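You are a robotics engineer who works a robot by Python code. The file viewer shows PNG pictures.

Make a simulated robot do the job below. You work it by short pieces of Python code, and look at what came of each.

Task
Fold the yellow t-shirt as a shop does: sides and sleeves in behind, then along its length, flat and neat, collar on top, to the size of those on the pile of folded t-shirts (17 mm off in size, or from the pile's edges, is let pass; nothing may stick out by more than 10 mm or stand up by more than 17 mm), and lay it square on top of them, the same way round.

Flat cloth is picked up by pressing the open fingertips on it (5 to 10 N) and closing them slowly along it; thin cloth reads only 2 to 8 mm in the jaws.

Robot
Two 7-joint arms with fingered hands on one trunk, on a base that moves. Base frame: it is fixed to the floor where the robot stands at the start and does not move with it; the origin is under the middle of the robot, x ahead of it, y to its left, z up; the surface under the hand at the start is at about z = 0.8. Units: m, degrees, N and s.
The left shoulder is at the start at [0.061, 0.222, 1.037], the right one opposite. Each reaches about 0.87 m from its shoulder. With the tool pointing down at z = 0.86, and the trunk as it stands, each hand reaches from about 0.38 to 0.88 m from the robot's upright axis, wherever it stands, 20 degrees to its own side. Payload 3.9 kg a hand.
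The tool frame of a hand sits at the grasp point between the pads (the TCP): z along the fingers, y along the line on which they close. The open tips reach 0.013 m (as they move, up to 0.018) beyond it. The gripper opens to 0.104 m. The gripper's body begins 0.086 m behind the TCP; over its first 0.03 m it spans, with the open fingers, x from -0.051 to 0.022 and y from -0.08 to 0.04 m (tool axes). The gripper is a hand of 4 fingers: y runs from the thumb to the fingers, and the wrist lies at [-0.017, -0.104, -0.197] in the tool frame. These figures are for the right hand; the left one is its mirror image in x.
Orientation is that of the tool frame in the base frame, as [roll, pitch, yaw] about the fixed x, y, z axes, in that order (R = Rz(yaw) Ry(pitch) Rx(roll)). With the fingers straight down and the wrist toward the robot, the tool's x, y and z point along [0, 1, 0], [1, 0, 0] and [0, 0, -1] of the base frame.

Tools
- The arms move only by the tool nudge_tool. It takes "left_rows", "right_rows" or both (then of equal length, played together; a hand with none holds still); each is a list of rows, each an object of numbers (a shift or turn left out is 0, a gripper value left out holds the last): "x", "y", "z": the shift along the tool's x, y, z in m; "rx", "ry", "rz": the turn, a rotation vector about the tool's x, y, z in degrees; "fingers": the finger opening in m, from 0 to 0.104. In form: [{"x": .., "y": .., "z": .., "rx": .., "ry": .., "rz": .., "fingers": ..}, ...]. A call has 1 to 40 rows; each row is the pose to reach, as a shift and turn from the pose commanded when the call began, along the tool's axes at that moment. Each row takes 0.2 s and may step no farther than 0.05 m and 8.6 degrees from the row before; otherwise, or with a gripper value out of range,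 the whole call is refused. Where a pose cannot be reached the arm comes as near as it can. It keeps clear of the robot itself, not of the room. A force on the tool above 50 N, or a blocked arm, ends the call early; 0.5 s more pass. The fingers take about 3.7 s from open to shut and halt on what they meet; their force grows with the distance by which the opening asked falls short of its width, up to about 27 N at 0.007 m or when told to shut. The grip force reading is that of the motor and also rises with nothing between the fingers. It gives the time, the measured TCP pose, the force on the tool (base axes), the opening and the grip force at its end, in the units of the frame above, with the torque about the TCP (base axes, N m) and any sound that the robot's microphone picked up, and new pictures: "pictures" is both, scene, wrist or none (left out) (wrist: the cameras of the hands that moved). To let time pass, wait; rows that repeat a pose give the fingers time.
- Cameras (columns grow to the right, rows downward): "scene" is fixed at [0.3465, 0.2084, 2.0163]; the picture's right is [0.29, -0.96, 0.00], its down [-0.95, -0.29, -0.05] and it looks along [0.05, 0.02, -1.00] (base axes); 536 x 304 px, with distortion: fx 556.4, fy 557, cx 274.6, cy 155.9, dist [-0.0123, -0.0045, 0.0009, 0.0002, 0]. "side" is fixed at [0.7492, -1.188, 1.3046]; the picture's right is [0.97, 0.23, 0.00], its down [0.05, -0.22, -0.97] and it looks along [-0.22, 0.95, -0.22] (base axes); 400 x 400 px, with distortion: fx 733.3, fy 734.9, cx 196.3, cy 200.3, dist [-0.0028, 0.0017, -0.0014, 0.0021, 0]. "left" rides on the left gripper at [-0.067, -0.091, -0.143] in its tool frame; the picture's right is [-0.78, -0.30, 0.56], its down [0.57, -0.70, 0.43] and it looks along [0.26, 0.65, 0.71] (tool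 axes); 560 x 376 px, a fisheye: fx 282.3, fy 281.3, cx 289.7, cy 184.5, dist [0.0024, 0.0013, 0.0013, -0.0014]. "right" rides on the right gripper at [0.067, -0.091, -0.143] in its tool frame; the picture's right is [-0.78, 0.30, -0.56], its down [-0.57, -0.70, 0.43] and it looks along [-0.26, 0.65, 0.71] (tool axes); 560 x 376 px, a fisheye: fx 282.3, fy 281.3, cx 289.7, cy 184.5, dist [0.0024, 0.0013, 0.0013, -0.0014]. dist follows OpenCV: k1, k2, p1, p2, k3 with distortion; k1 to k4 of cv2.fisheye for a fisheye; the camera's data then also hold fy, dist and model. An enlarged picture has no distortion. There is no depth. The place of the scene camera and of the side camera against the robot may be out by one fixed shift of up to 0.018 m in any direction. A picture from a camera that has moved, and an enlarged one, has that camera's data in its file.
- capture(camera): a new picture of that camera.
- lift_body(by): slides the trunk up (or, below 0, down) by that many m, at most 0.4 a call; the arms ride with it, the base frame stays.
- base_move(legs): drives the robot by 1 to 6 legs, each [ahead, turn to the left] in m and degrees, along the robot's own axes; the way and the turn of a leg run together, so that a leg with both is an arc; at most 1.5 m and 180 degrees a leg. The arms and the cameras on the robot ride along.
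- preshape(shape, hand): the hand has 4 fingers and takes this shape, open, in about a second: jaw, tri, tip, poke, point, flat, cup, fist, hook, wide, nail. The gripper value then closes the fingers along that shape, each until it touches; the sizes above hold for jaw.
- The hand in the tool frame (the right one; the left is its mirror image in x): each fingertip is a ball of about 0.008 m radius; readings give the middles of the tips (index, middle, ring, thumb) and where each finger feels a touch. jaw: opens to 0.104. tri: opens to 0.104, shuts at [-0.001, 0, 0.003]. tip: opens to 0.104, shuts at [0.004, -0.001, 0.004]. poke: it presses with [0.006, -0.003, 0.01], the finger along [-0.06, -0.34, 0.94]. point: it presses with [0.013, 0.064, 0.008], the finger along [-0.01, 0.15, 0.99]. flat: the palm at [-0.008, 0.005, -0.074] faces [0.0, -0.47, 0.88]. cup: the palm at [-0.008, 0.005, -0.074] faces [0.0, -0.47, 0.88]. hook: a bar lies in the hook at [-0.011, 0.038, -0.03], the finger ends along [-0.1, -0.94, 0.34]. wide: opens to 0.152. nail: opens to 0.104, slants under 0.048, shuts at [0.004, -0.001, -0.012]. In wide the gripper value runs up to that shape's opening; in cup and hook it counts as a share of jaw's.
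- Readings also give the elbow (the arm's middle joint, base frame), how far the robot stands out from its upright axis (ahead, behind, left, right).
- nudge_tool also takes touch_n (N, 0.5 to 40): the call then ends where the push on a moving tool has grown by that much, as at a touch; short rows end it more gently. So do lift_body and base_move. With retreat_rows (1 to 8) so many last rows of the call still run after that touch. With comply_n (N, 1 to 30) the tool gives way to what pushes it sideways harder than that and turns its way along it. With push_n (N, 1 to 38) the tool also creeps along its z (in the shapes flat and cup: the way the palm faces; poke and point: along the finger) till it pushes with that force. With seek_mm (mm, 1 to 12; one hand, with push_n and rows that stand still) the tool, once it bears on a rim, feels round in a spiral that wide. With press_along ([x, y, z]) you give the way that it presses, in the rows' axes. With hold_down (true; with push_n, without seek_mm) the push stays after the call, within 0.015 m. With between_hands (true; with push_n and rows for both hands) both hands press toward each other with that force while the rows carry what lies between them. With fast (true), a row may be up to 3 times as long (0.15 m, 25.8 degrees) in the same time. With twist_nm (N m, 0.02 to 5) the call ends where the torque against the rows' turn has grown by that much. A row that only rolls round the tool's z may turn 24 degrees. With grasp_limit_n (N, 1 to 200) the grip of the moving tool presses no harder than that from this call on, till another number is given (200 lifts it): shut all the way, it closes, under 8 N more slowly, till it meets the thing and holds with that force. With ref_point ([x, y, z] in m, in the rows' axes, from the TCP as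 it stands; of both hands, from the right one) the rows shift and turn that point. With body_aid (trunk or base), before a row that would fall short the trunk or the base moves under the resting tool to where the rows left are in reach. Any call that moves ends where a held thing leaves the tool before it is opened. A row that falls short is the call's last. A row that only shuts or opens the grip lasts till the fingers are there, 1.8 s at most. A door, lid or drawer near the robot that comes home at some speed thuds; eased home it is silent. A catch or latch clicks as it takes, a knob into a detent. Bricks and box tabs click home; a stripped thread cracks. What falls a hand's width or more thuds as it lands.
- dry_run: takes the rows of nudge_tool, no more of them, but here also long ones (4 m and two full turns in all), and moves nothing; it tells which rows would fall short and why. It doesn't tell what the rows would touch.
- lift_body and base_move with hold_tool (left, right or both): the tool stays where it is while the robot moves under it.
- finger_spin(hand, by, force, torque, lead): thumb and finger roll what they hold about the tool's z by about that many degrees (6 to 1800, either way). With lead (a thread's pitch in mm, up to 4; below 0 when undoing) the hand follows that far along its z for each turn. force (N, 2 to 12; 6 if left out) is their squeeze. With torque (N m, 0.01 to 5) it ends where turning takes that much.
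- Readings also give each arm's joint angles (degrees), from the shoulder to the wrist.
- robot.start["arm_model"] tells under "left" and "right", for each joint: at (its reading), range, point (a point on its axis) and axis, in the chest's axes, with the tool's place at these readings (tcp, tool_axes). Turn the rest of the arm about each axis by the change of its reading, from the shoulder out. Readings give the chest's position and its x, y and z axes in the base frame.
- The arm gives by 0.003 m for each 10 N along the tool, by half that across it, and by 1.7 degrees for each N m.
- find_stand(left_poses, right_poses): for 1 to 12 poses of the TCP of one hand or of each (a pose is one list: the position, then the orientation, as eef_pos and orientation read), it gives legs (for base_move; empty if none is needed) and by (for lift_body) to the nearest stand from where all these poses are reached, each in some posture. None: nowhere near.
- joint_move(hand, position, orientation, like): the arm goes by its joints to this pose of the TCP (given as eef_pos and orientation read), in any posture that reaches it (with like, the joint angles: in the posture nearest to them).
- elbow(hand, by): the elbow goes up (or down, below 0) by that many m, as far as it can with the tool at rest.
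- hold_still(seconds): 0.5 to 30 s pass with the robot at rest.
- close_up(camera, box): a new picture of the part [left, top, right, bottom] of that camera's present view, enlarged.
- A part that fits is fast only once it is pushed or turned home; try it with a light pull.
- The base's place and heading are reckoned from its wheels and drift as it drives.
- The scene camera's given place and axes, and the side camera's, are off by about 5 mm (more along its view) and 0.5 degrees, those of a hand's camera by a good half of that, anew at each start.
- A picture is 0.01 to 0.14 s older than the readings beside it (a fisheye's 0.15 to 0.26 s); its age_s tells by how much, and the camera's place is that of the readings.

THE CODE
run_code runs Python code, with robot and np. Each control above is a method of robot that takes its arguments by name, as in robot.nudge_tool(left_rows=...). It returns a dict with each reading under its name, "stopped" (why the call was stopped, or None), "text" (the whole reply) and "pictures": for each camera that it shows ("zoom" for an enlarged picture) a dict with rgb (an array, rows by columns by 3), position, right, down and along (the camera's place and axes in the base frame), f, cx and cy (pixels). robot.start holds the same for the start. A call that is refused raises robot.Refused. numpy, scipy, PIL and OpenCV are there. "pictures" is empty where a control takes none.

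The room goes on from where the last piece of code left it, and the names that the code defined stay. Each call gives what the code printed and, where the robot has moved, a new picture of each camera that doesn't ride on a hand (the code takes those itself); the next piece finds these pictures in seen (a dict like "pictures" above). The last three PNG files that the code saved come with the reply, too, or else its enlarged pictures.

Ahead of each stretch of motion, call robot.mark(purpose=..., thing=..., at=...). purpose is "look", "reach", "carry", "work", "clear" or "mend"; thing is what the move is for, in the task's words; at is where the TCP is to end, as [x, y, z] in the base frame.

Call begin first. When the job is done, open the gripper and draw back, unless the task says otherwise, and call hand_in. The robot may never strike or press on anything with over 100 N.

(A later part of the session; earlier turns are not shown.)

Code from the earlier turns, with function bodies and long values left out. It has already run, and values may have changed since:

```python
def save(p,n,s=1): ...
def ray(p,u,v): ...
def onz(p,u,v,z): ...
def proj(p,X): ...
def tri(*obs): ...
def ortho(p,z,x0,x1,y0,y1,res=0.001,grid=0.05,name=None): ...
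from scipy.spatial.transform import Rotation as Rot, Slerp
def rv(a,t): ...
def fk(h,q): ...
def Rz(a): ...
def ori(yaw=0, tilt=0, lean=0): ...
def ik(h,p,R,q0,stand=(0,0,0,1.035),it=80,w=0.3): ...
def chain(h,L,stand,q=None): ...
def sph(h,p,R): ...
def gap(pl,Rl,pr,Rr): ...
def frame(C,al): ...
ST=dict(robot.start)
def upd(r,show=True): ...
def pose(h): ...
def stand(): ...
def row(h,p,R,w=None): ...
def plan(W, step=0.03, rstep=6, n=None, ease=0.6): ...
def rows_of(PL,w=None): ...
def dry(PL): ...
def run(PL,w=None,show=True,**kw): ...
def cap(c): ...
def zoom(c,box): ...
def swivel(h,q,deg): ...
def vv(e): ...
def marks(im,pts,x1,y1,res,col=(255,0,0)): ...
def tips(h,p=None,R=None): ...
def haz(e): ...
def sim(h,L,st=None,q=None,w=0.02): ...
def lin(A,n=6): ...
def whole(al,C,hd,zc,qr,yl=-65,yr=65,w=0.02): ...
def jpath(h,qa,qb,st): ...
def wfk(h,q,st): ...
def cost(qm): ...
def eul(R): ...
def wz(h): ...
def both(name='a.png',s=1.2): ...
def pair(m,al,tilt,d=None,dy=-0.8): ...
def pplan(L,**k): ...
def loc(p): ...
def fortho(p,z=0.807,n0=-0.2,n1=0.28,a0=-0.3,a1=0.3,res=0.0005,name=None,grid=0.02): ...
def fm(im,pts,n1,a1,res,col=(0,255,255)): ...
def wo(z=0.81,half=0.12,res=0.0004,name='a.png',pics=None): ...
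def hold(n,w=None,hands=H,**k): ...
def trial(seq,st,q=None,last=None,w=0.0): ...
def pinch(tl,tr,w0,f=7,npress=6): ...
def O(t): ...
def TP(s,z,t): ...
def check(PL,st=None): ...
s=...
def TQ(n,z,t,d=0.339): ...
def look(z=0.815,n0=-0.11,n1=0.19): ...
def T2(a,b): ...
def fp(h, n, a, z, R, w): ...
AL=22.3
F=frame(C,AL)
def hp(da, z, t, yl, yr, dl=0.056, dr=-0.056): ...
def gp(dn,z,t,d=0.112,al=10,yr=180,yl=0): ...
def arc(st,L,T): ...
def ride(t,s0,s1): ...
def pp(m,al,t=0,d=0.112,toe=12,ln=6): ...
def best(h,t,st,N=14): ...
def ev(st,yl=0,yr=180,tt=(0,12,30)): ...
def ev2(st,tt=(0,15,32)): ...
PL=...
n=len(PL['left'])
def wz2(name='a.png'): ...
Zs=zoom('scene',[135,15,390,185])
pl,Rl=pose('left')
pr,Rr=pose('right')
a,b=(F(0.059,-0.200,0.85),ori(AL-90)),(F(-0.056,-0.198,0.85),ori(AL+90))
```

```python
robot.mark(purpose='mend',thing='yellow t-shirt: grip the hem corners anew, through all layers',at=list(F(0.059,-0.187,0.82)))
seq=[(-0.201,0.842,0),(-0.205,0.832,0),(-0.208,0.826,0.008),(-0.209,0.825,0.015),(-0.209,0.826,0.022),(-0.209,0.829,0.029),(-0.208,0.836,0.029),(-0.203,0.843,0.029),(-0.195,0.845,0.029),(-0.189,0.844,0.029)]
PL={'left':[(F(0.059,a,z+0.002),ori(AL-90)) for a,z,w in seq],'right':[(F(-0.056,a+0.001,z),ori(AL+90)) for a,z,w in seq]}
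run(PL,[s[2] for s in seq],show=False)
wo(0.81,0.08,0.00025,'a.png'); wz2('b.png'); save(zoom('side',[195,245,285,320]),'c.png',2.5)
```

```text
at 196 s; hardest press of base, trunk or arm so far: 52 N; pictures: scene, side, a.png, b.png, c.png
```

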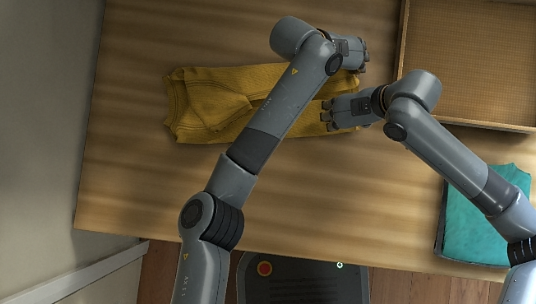

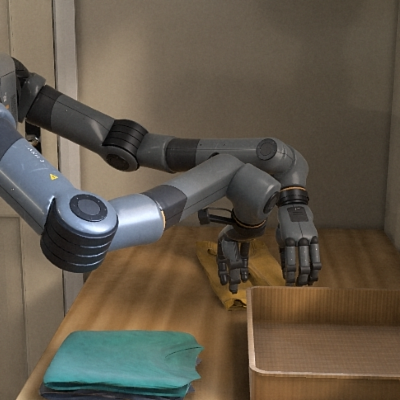

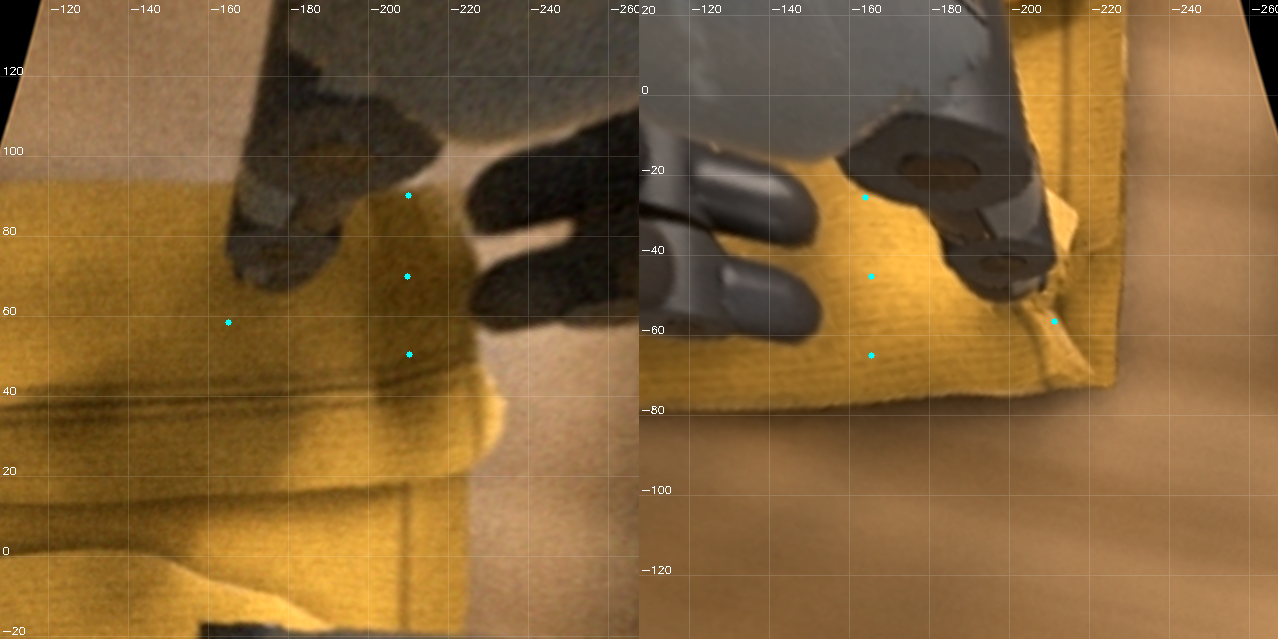

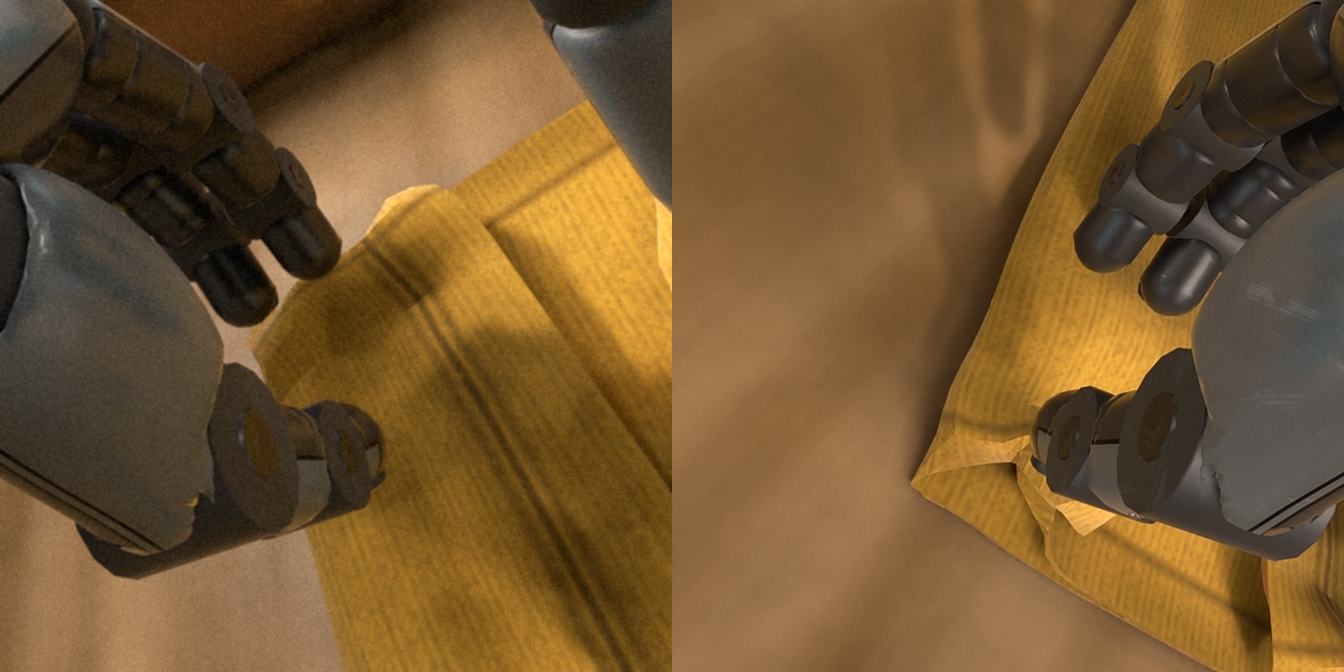

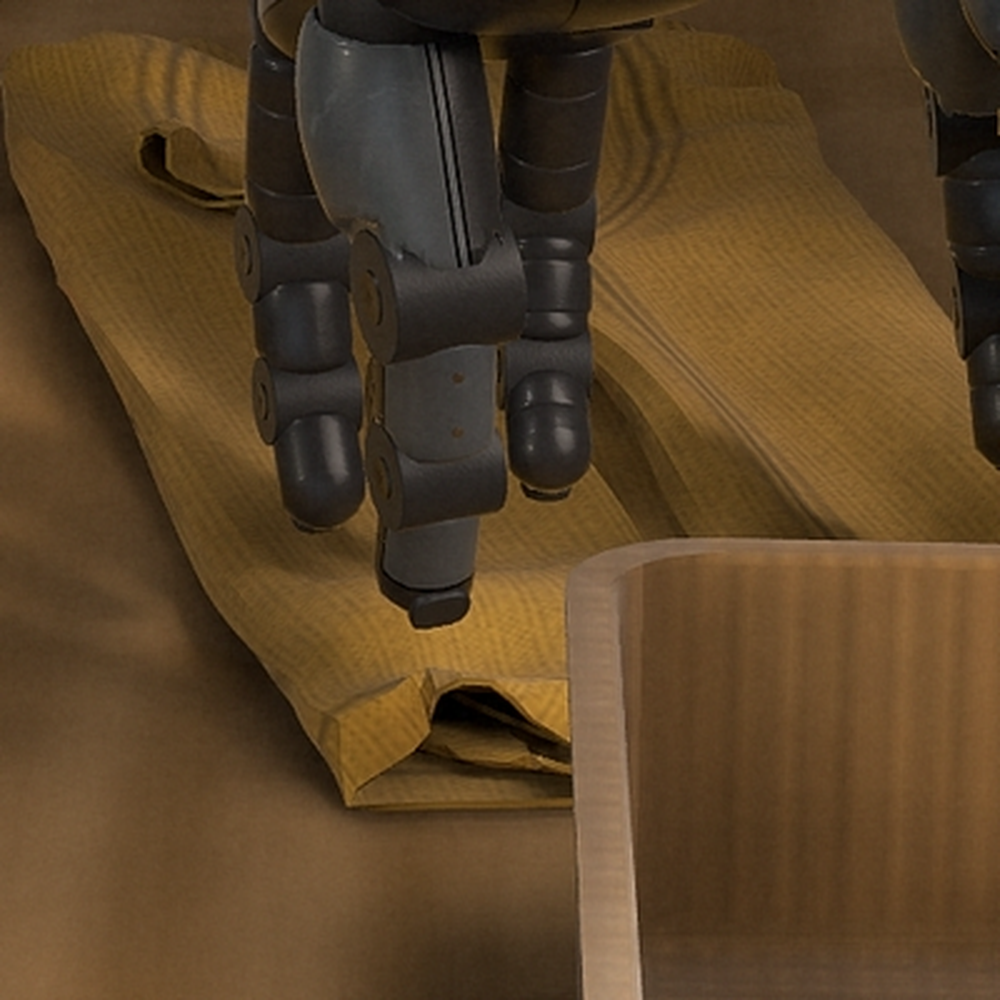

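```python
pinch((F(0.059,-0.191,0.822),ori(AL-90)),(F(-0.055,-0.190,0.821),ori(AL+90)),0.03,f=7,npress=5)
robot.mark(purpose='work',thing='yellow t-shirt: fold along its length',at=list(F(0.059,0.09,0.86)))
a,b=(F(0.059,-0.191,0.858),ori(AL-90)),(F(-0.055,-0.190,0.856),ori(AL+90))
run(plan({'left':[a],'right':[b]},n=5))
wz2('b.png'); save(zoom('side',[195,245,285,320]),'c.png',2.5)
```

```text
pressed [([0.6352, 0.1478, 0.8178], [0.1, 0.7, 6.8], [-0.08, -0.07, 0.03], 0.0282), ([0.5287, 0.107, 0.819], [0.2, 0.5, 6.9], [0.16, 0.07, 0.04], 0.0288)]
t 202.3 stopped: None | base [-0.0, 0.0022, 20.3] chest z 1.1848 out [0.71, 0.24, 0.29, 0.46]
  l [0.635, 0.1473, 0.8167] [179.8, -0.3, 22.0] F [-0.3, 0.2, 7.3] w 0.0077 g 27.1 
     q [62.4, 3.5, -37.8, 41.6, 72.2, -67.6, -57.9] elb [0.265, 0.2779, 1.067]
  r [0.5284, 0.1081, 0.8179] [179.8, 0.5, -158.0] F [-0.3, 2.0, 8.0] w 0.007 g 27.1 
     q [36.5, 42.6, -42.6, 98.2, 82.8, -69.2, -48.8] elb [0.377, -0.2689, 1.025]
   left_mean force [-0.12, -0.04, 6.53]
   right_mean force [-0.04, 1.55, 6.71]
   left joints allow a turn about the tool's z of [0.0, -70.0]
   right joints allow a turn about the tool's z of [160.0, -60.0]
   hardest press of base, trunk or arm so far 52 N
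   stops so far 1
t 203.8 stopped: None | base [-0.0, 0.0022, 20.3] chest z 1.1847 out [0.71, 0.24, 0.29, 0.47]
  l [0.6357, 0.1503, 0.853] [-180.0, 0.3, 22.5] F [-0.4, 0.6, -0.4] w 0.0042 g 27.7 
     q [61.9, 6.4, -36.7, 49.5, 71.0, -71.7, -52.1] elb [0.2621, 0.293, 1.0679]
  r [0.5309, 0.1052, 0.8517] [-179.6, -0.4, -157.5] F [0.4, 0.2, -0.4] w 0.0059 g 27.3 
     q [38.6, 44.3, -40.7, 100.7, 84.9, -73.0, -46.0] elb [0.385, -0.272, 1.037]
   left joints allow a turn about the tool's z of [10.0, -70.0]
   right joints allow a turn about the tool's z of [150.0, -60.0]
   hardest press of base, trunk or arm so far 52 N
   stops so far 1
at 204 s; hardest press of base, trunk or arm so far: 52 N; pictures: scene, side, b.png, c.png
```

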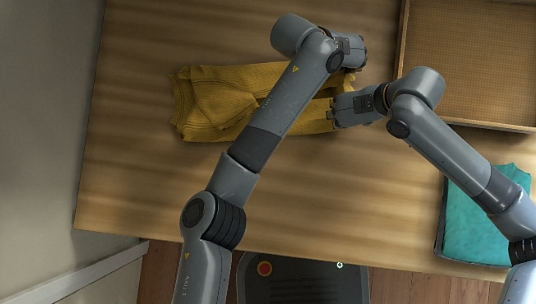

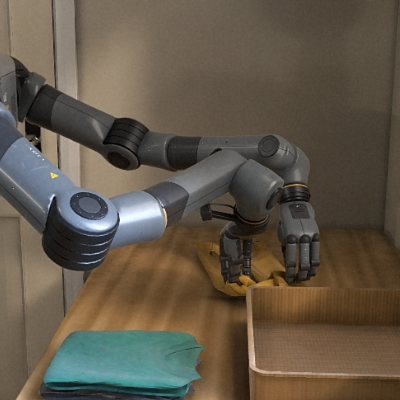

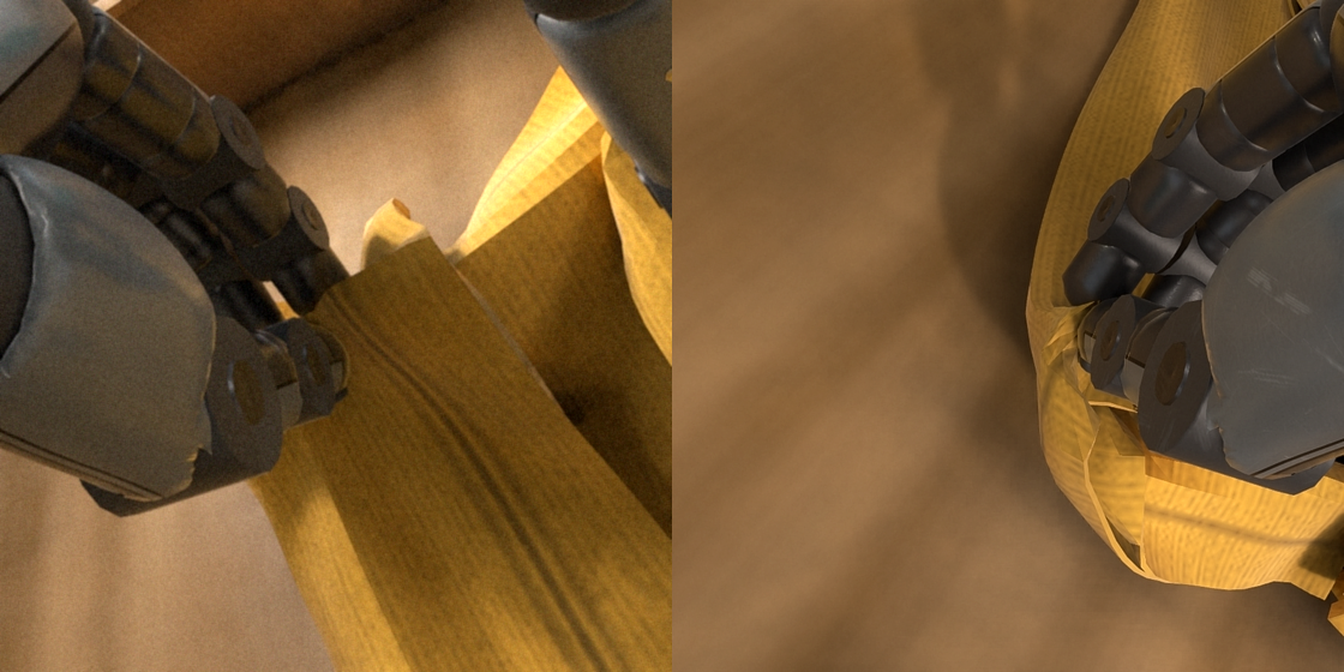

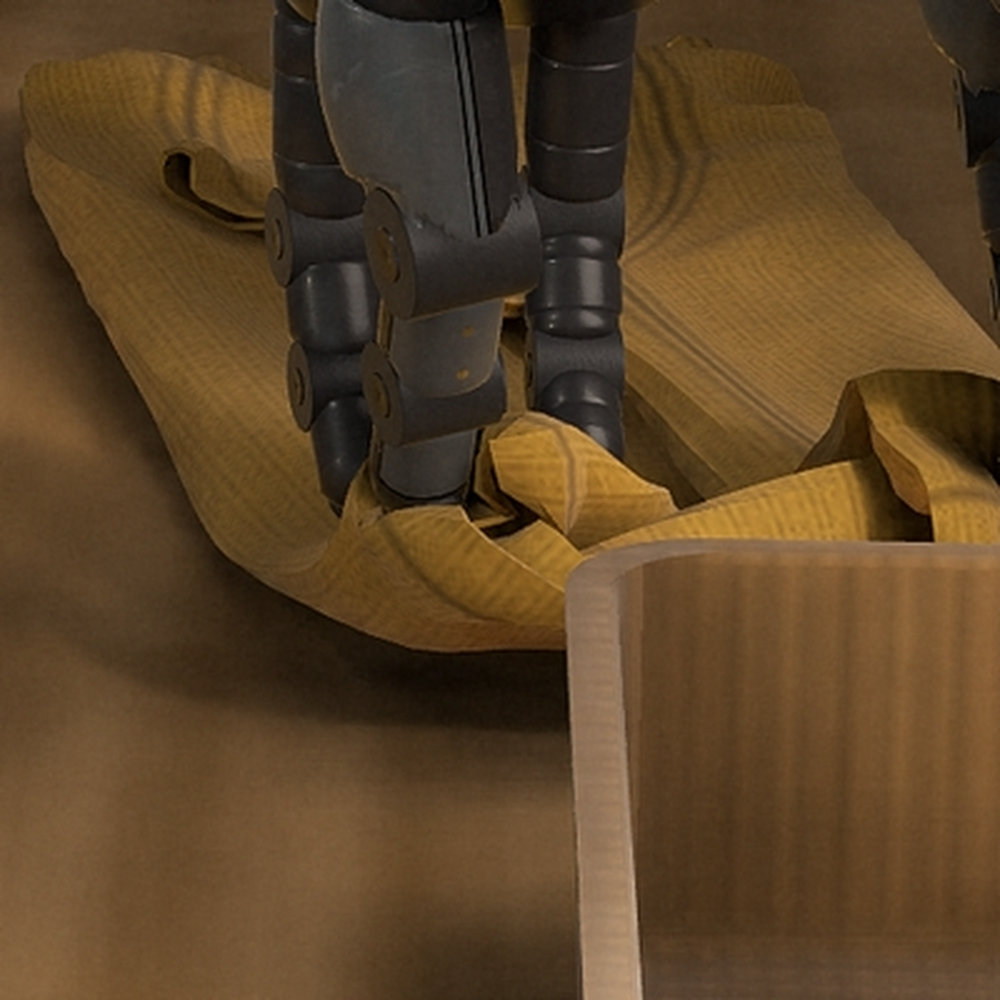

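```python
def br(p,g=1.3): return np.clip(p['rgb']*g,0,255).astype(np.uint8)
save({'rgb':br(zoom('right',[220,190,400,370]))},'a.png',2)
save({'rgb':br(zoom('left',[290,90,520,320]))},'b.png',2)
save({'rgb':br(zoom('side',[215,255,305,310]))},'c.png',2.5)
print({k:v for k,v in ST.items() if 'touch' in k or 'finger' in k})
```

```text
{'left_fingertips': [[-0.0082, 0.0114, 0.0044], [0.011, 0.0124, 0.0036], [0.0307, 0.0054, -0.0001], [-0.0001, -0.0052, 0.0011]], 'right_fingertips': [[0.0086, 0.0094, 0.0033], [-0.0113, 0.0093, 0.0033], [-0.0303, 0.0053, -0.0006], [-0.0005, -0.0007, -0.001]]}
at 204 s; hardest press of base, trunk or arm so far: 52 N; pictures: a.png, b.png, c.png
```

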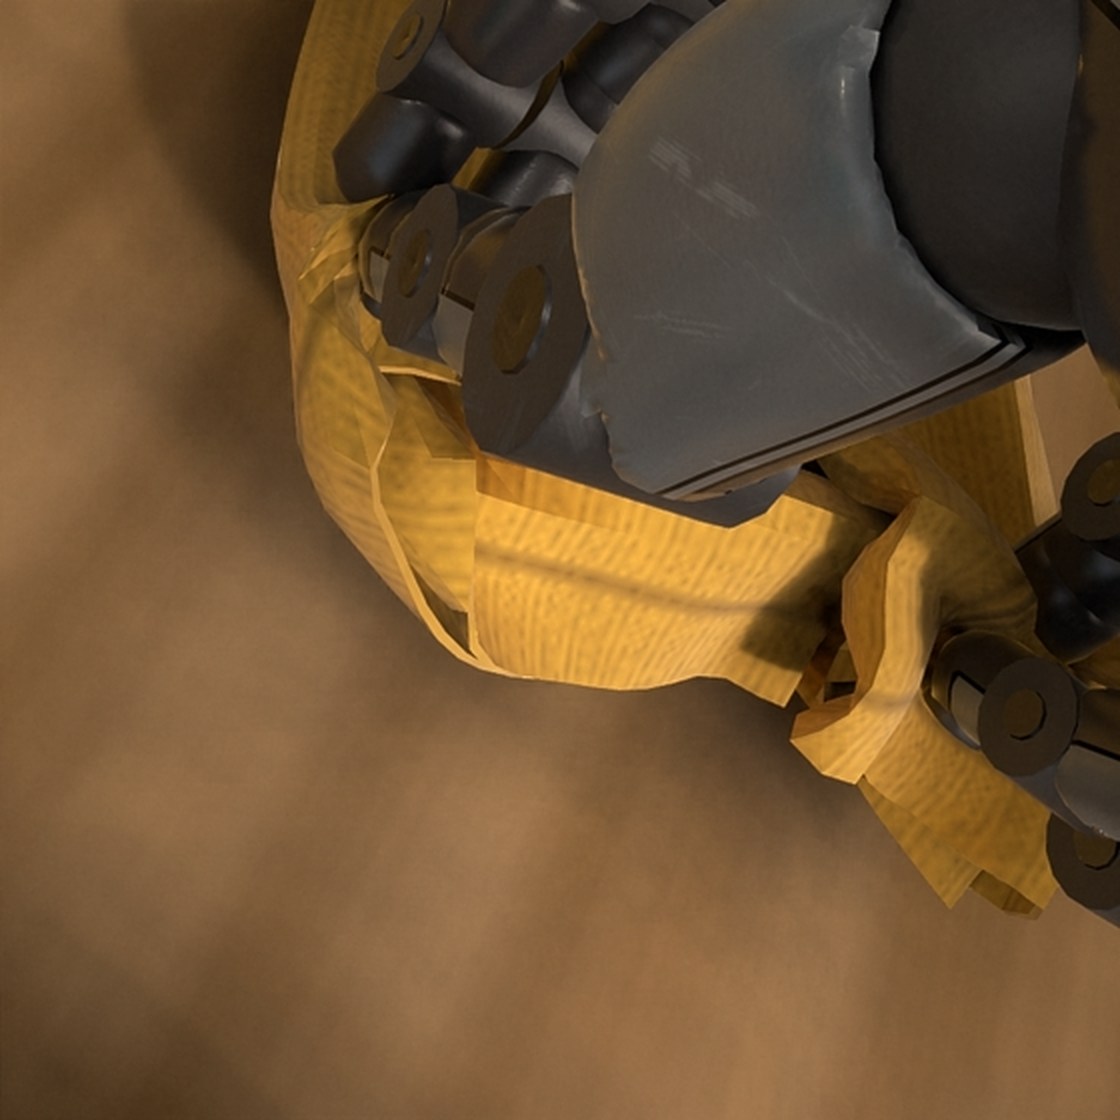

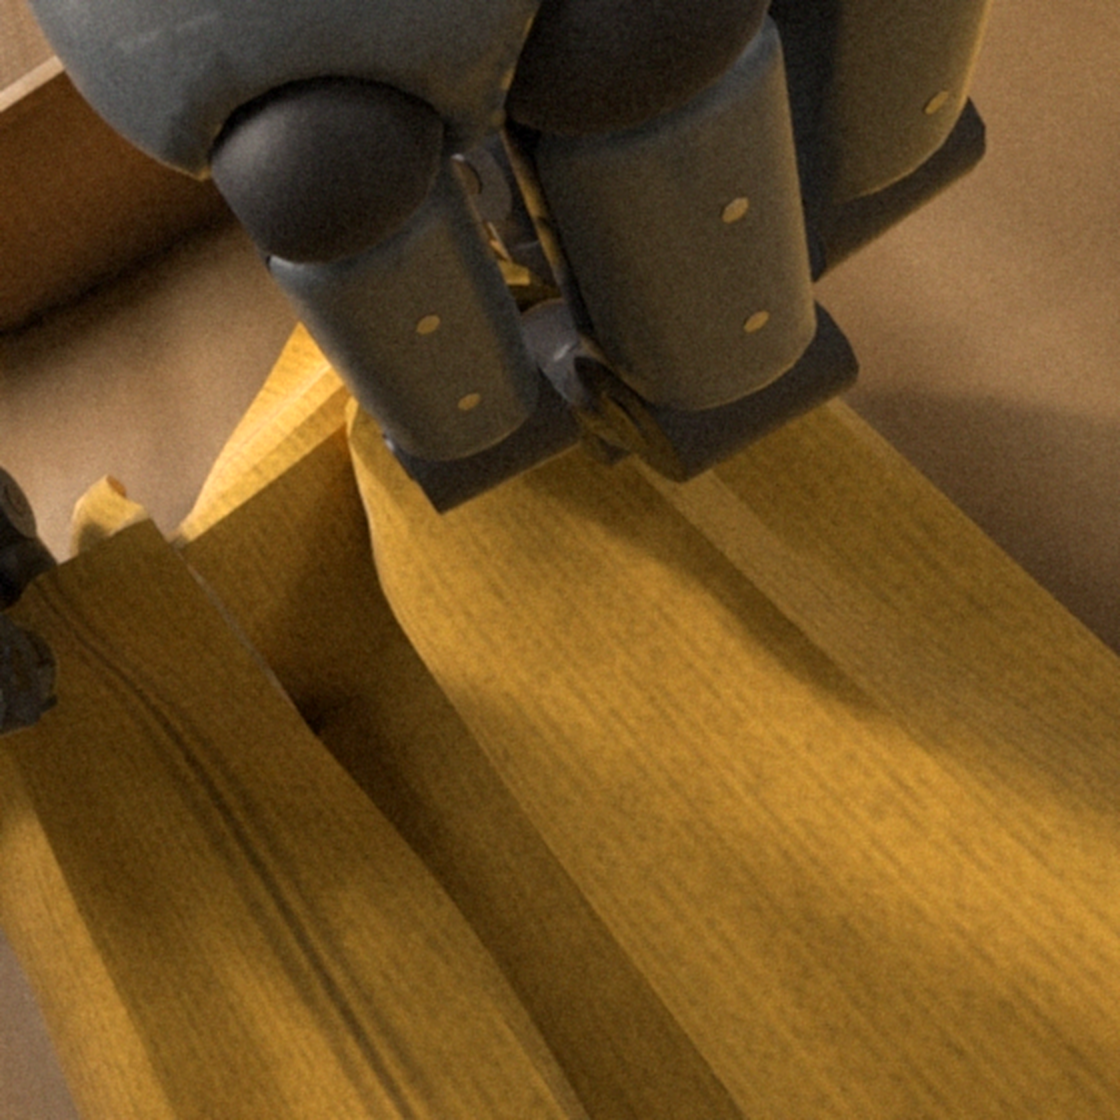

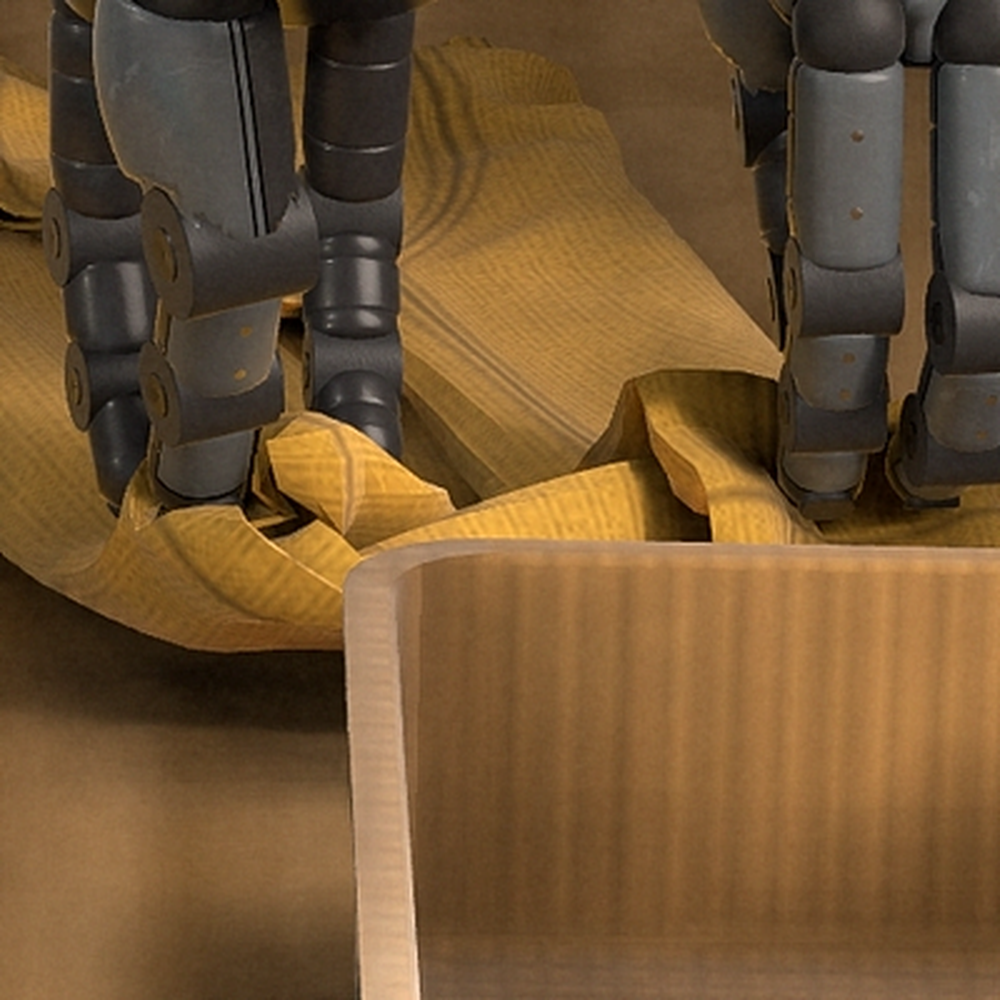

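```python
robot.mark(purpose='mend',thing='yellow t-shirt: grip the near hem corner anew, through all layers',at=list(F(-0.052,-0.187,0.82)))
seq=[(-0.191,0.848,0),(-0.194,0.837,0),(-0.197,0.828,0.008),(-0.198,0.825,0.015),(-0.198,0.825,0.022),(-0.198,0.827,0.029),(-0.198,0.832,0.036),(-0.197,0.840,0.036),(-0.193,0.846,0.036),(-0.189,0.846,0.036)]
zl=[0.85,0.839,0.83,0.825,0.823]+[0.823]*5
PL={'left':[(F(0.059,min(-0.192,s[0]) if i<4 else -0.198,z),ori(AL-90)) for i,(s,z) in enumerate(zip(seq,zl))],'right':[(F(-0.055,a,z),ori(AL+90,min(4,i*0.6))) for i,(a,z,w) in enumerate(seq)]}
run(PL,{'right':[s[2] for s in seq]},show=False)
wo(0.81,0.08,0.00025,'a.png'); save({'rgb':br(zoom('right',[190,170,400,370]))},'b.png',1.6); save(zoom('side',[195,245,285,320]),'c.png',2.5)
```

```text
at 206 s; hardest press of base, trunk or arm so far: 52 N; pictures: scene, side, a.png, b.png, c.png
```

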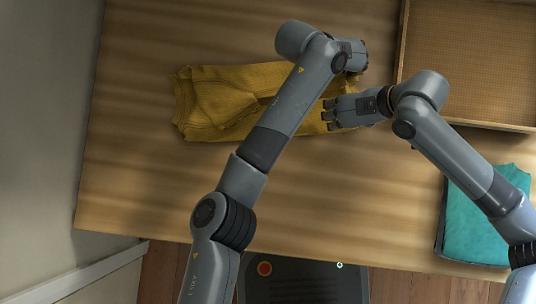

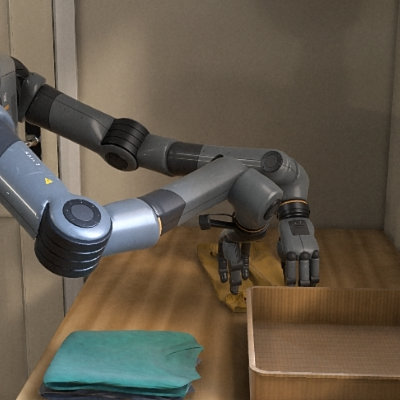

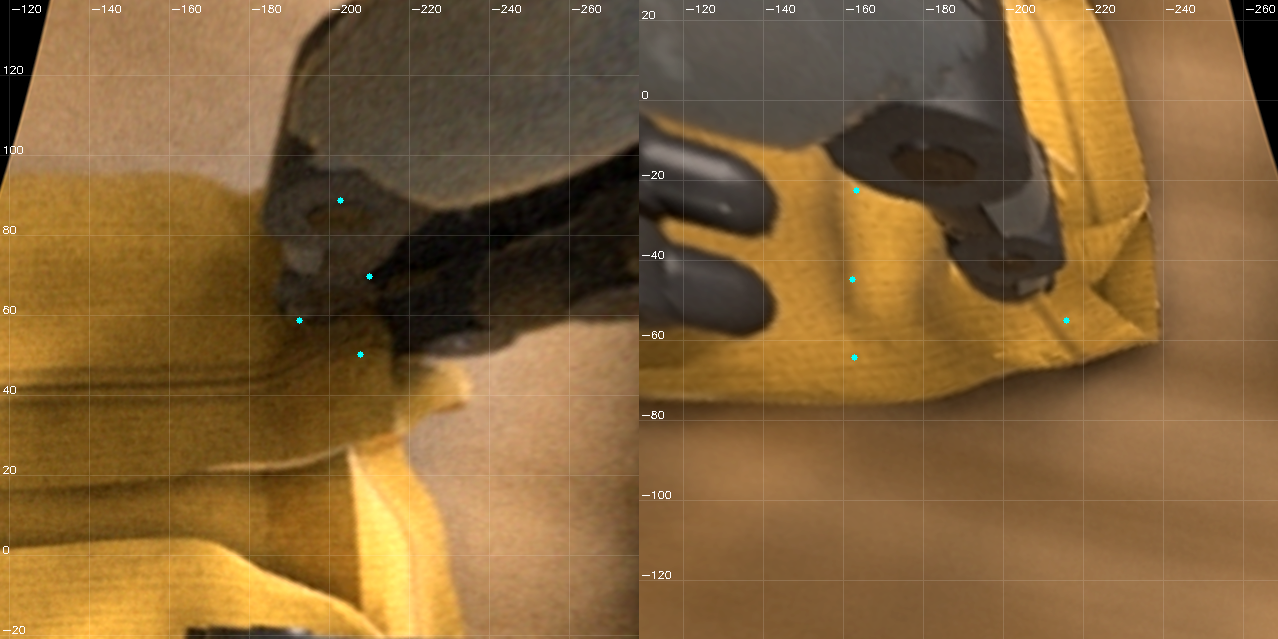

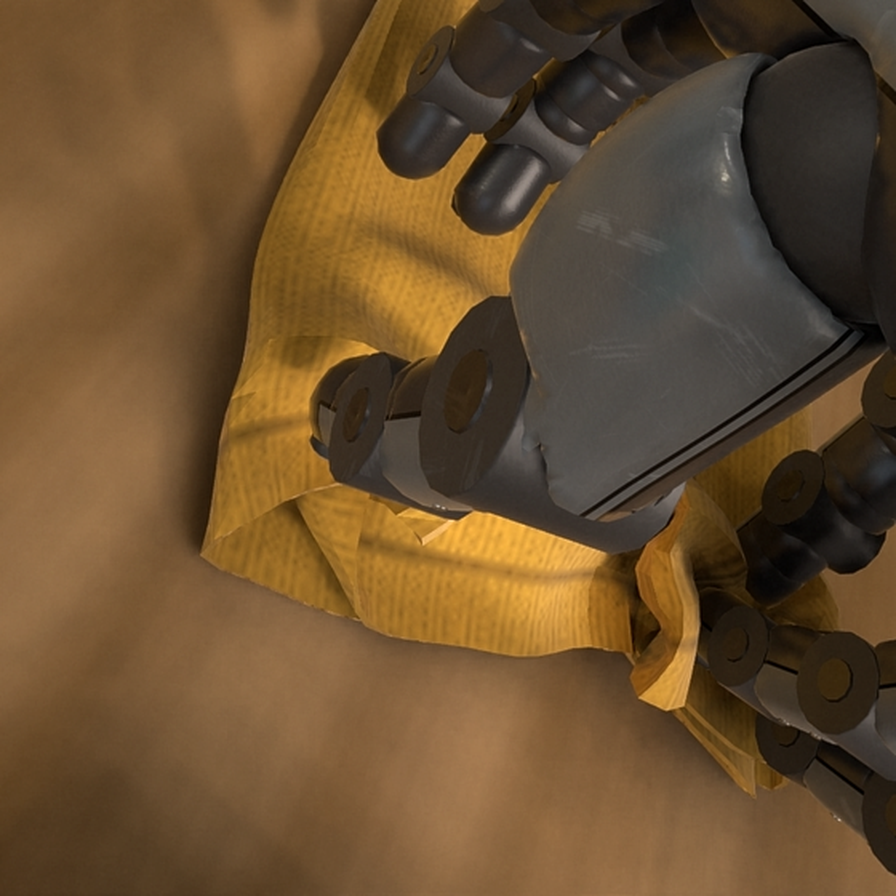

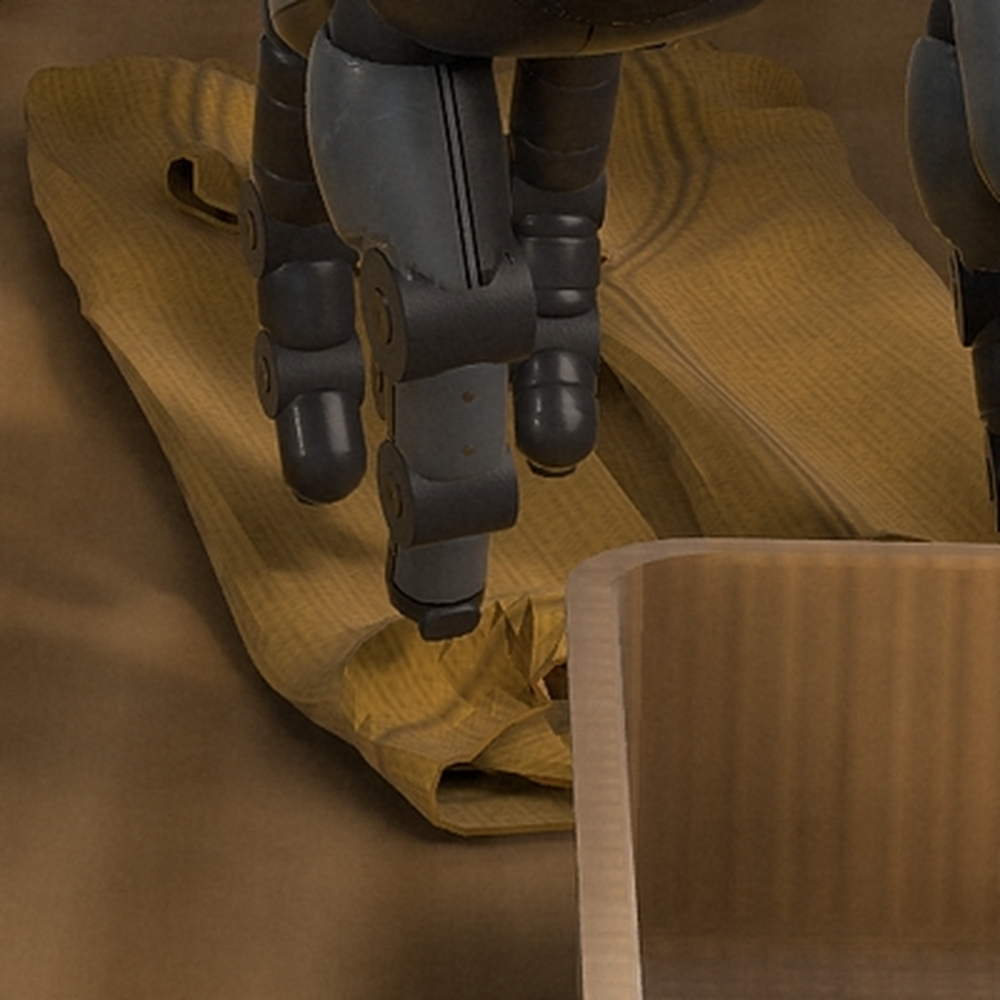

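```python
nv=Rz(AL)@[1.,0,0]
print('free',ST['right_force'],ST['right_ft_torque'])
tq0=np.array(ST['right_ft_torque']); f0=np.array(ST['right_force'])
PL=plan({'right':[(F(-0.048,-0.196,0.823),ori(AL+90,6))]},n=4)
if check(PL):
    run(PL,show=False)
    hold(5,hands=['right'],push_n=8)
    tq=np.array(ST['right_ft_torque'])-tq0; f=np.array(ST['right_force'])-f0
    print(ST['right_eef_pos'],f,tq,'centre along a',tq@nv/f[2],ST['right_fingertips'],np.round(tips('right')[:,2],4))
```

```text
free [0.6, 0.5, -0.5] [-0.05, 0.11, 0.08]
right err 0.000 mg 44 zmin 1.02 haz 9.000 v -9.00 [ 35.  43. -38.  96.  89. -69. -55.]
gap 0.019 ok True
[0.537, 0.1045, 0.8194] [-0.1 -1.8  8.5] [-0.22 -0.1  -0.04] centre along a -0.028410794587973246 [[0.0092, 0.0261, 0.0036], [-0.0103, 0.0265, 0.0038], [-0.0324, 0.0259, 0.0003], [-0.0001, -0.0272, 0.004]] [0.8185 0.8184 0.8219 0.8126]
at 209 s; hardest press of base, trunk or arm so far: 52 N; pictures: scene, side
```

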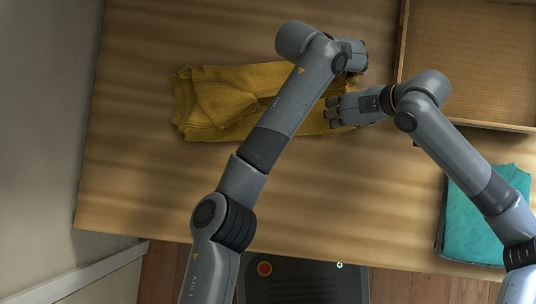

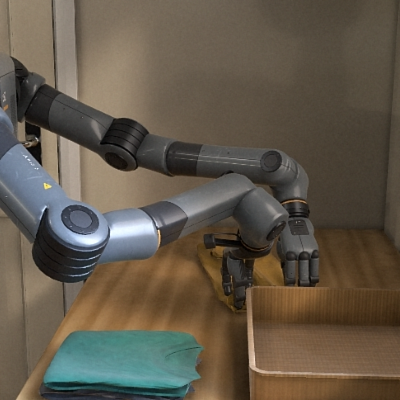

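```python
upd(robot.nudge_tool(right_rows=[row('right',pose('right')[0],ori(AL+90,t),None) for t in (4.5,3.2,2.5,2.5,2.5)],push_n=8),False) if False else None
def tiltrows(h,ts,R_now_tilt):
    # small turn about the tool's x through the TCP
    return [{'rx':float(s*(t-R_now_tilt))} for t in ts]
# sign of rx for a positive tilt
s=np.sign(Rot.from_matrix(ori(0,0).T@ori(0,5)).as_rotvec()[0]); print(s)
upd(robot.nudge_tool(right_rows=tiltrows('right',(4.5,3.2,2.5,2.5,2.5),6),push_n=8),False)
tq=np.array(ST['right_ft_torque'])-tq0; f=np.array(ST['right_force'])-f0
print(ST['right_eef_pos'],ST['right_orientation'],f,tq,'centre along a',tq@nv/f[2],np.round(tips('right')[:,2],4))
```

```text
-1.0
[0.537, 0.1056, 0.8183] [177.3, 0.1, -157.7] [-0.6 -1.8  8.8] [-0.14 -0.08 -0.05] centre along a -0.01816884697003749 [0.8159 0.8158 0.8193 0.813 ]
at 210 s; hardest press of base, trunk or arm so far: 52 N; pictures: scene, side
```

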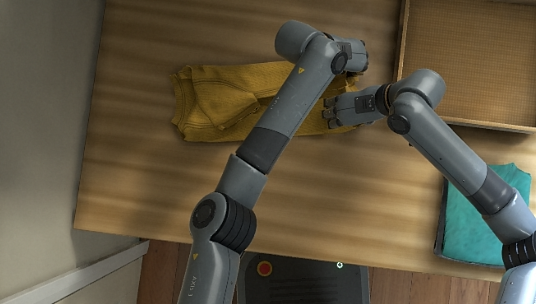

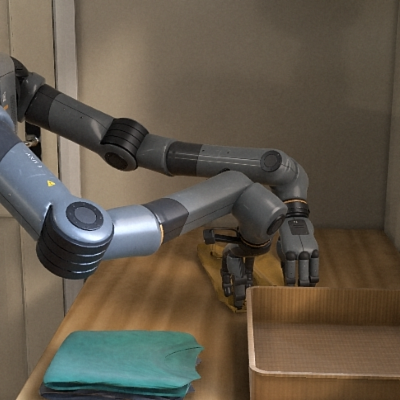

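```python
rr=[{'fingers':float(w)} for w in np.linspace(0.036,0,10)[1:]]+[{'fingers':0.}]
upd(robot.nudge_tool(right_rows=rr,push_n=8),False); print(ST['right_width'],ST['right_fingertips'])
robot.mark(purpose='work',thing='yellow t-shirt: fold along its length',at=list(F(0.059,0.09,0.86)))
a,b=(F(0.059,-0.197,0.862),ori(AL-90)),(F(-0.049,-0.195,0.858),ori(AL+90))
run(plan({'left':[a],'right':[b]},n=5))
save({'rgb':br(zoom('right',[190,170,400,370]))},'a.png',1.6); save({'rgb':br(zoom('left',[290,90,520,320]))},'b.png',1.6); save(zoom('side',[205,245,295,320]),'c.png',2.5)
```

```text
0.011 [[0.0084, 0.0142, 0.0028], [-0.0109, 0.0144, 0.0031], [-0.0301, 0.0112, 0.0005], [-0.0005, -0.0057, 0.0009]]
t 214.9 stopped: None | base [-0.0, 0.0022, 20.3] chest z 1.1846 out [0.71, 0.24, 0.29, 0.47]
  l [0.6383, 0.1434, 0.8611] [-179.6, -0.2, 22.1] F [-0.3, -0.1, -0.3] w 0.0037 g 27.2 
     q [62.8, 5.7, -36.6, 49.4, 70.2, -72.2, -51.5] elb [0.2651, 0.2891, 1.0721]
  r [0.5371, 0.1031, 0.8534] [-179.5, -0.4, -157.9] F [0.5, 0.4, -0.8] w 0.0095 g 27.1 
     q [38.7, 44.0, -39.9, 99.7, 85.0, -73.6, -46.4] elb [0.3851, -0.2709, 1.037]
   left joints allow a turn about the tool's z of [10.0, -70.0]
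   right joints allow a turn about the tool's z of [150.0, -60.0]
   hardest press of base, trunk or arm so far 52 N
   stops so far 1
at 215 s; hardest press of base, trunk or arm so far: 52 N; pictures: scene, side, a.png, b.png, c.png
```

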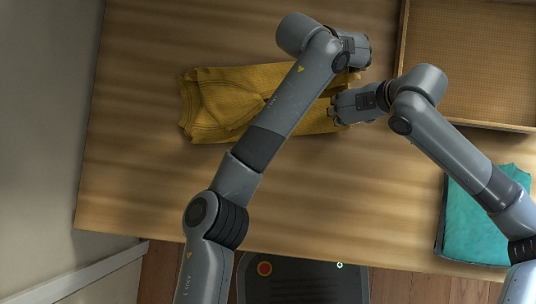

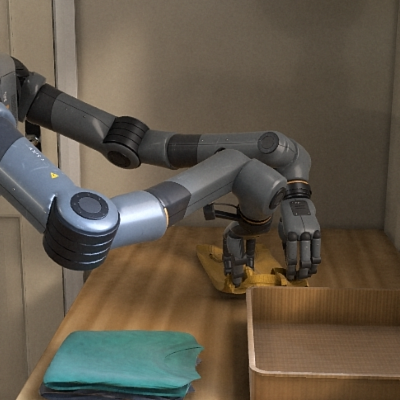

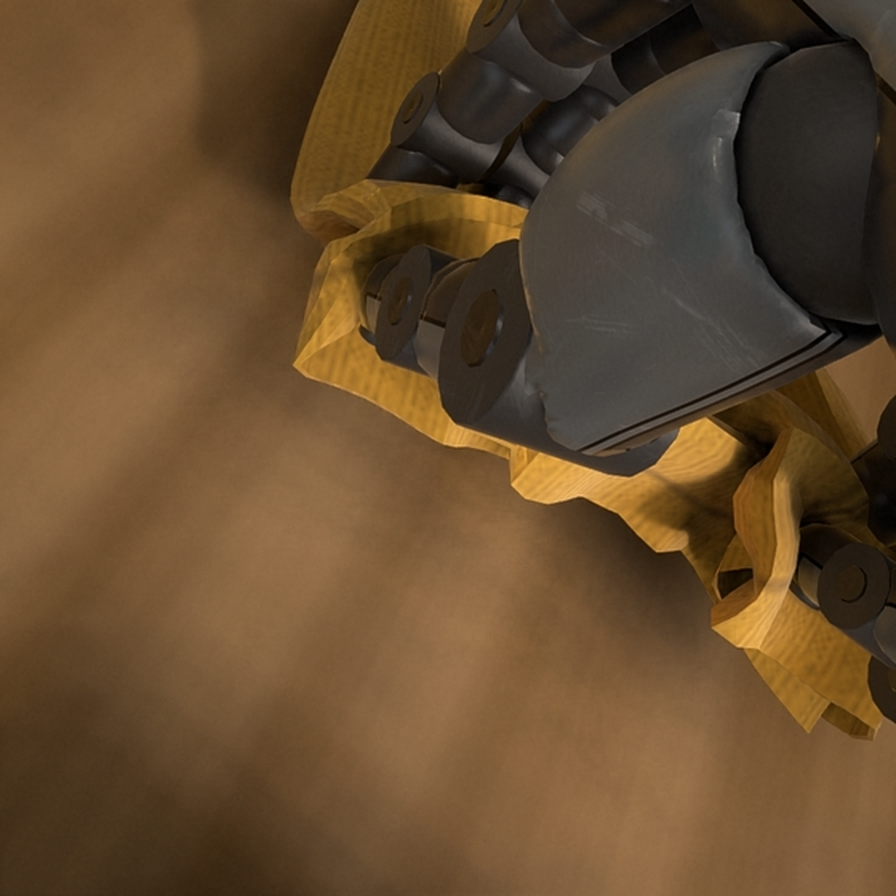

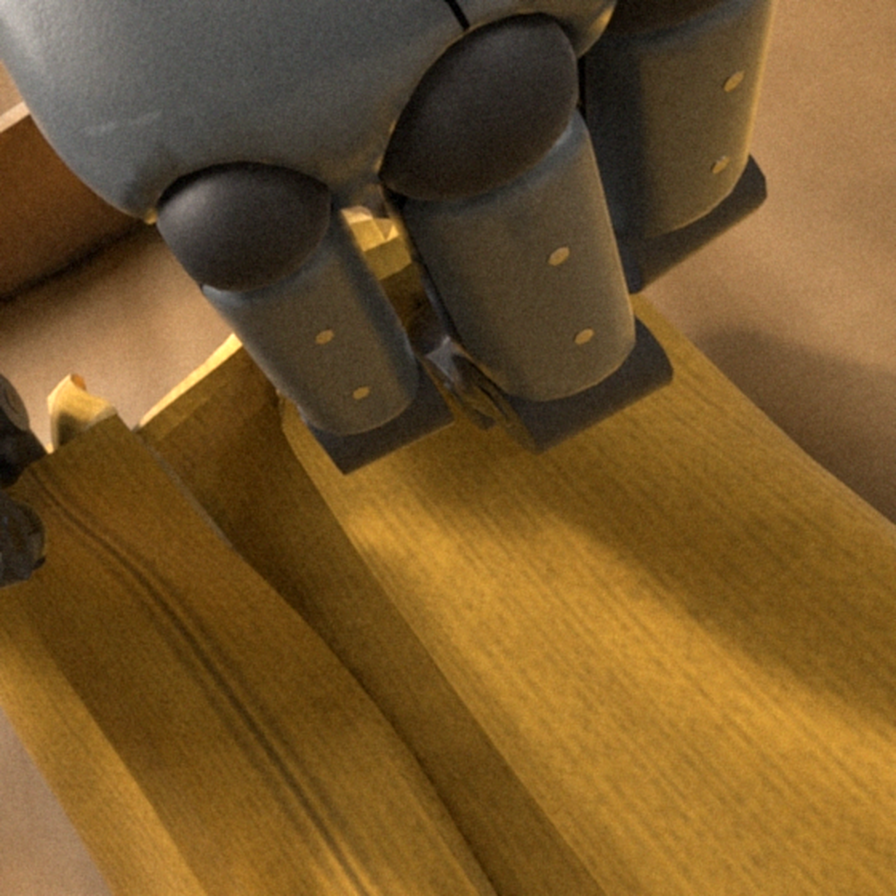

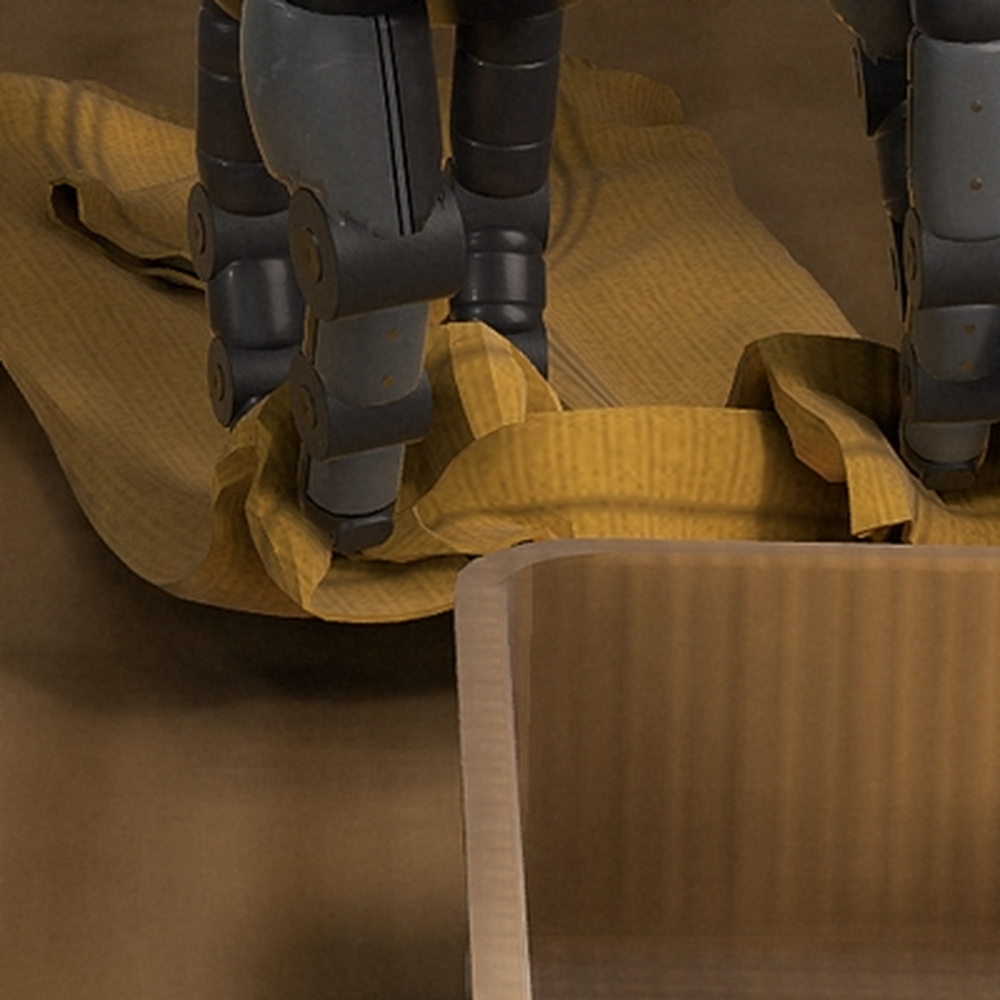

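```python
W=[hp(-0.192,0.91,0,90,90,0.059,-0.053),hp(-0.17,0.955,0,90,90,0.06,-0.055),hp(-0.125,0.975,0,90,90,0.06,-0.055)]
PL=plan({'left':[w[0] for w in W],'right':[w[1] for w in W]},step=0.02)
print(len(PL['left']))
if check(PL):
    run(PL,show=False)
    Zs=zoom('scene',[135,15,390,185]); fortho(Zs,0.815,n0=-0.13,n1=0.15,a0=-0.26,a1=0.24,res=0.0004,name='a.png')
    save(zoom('side',[165,160,325,320]),'c.png',2.5); save({'rgb':np.hstack([br(cap('left')),br(cap('right'))])},'b.png',1.3)
```

```text
10
left err 0.000 mg 29 zmin 1.07 haz 0.301 v 0.31 [ 62.  18. -29.  69.  74. -86. -43.]
right err 0.000 mg 35 zmin 1.04 haz 9.000 v -9.00 [ 50.  41. -38. 106.  87. -80. -31.]
gap 0.019 ok True
at 218 s; hardest press of base, trunk or arm so far: 52 N; pictures: scene, side, a.png, c.png, b.png
```

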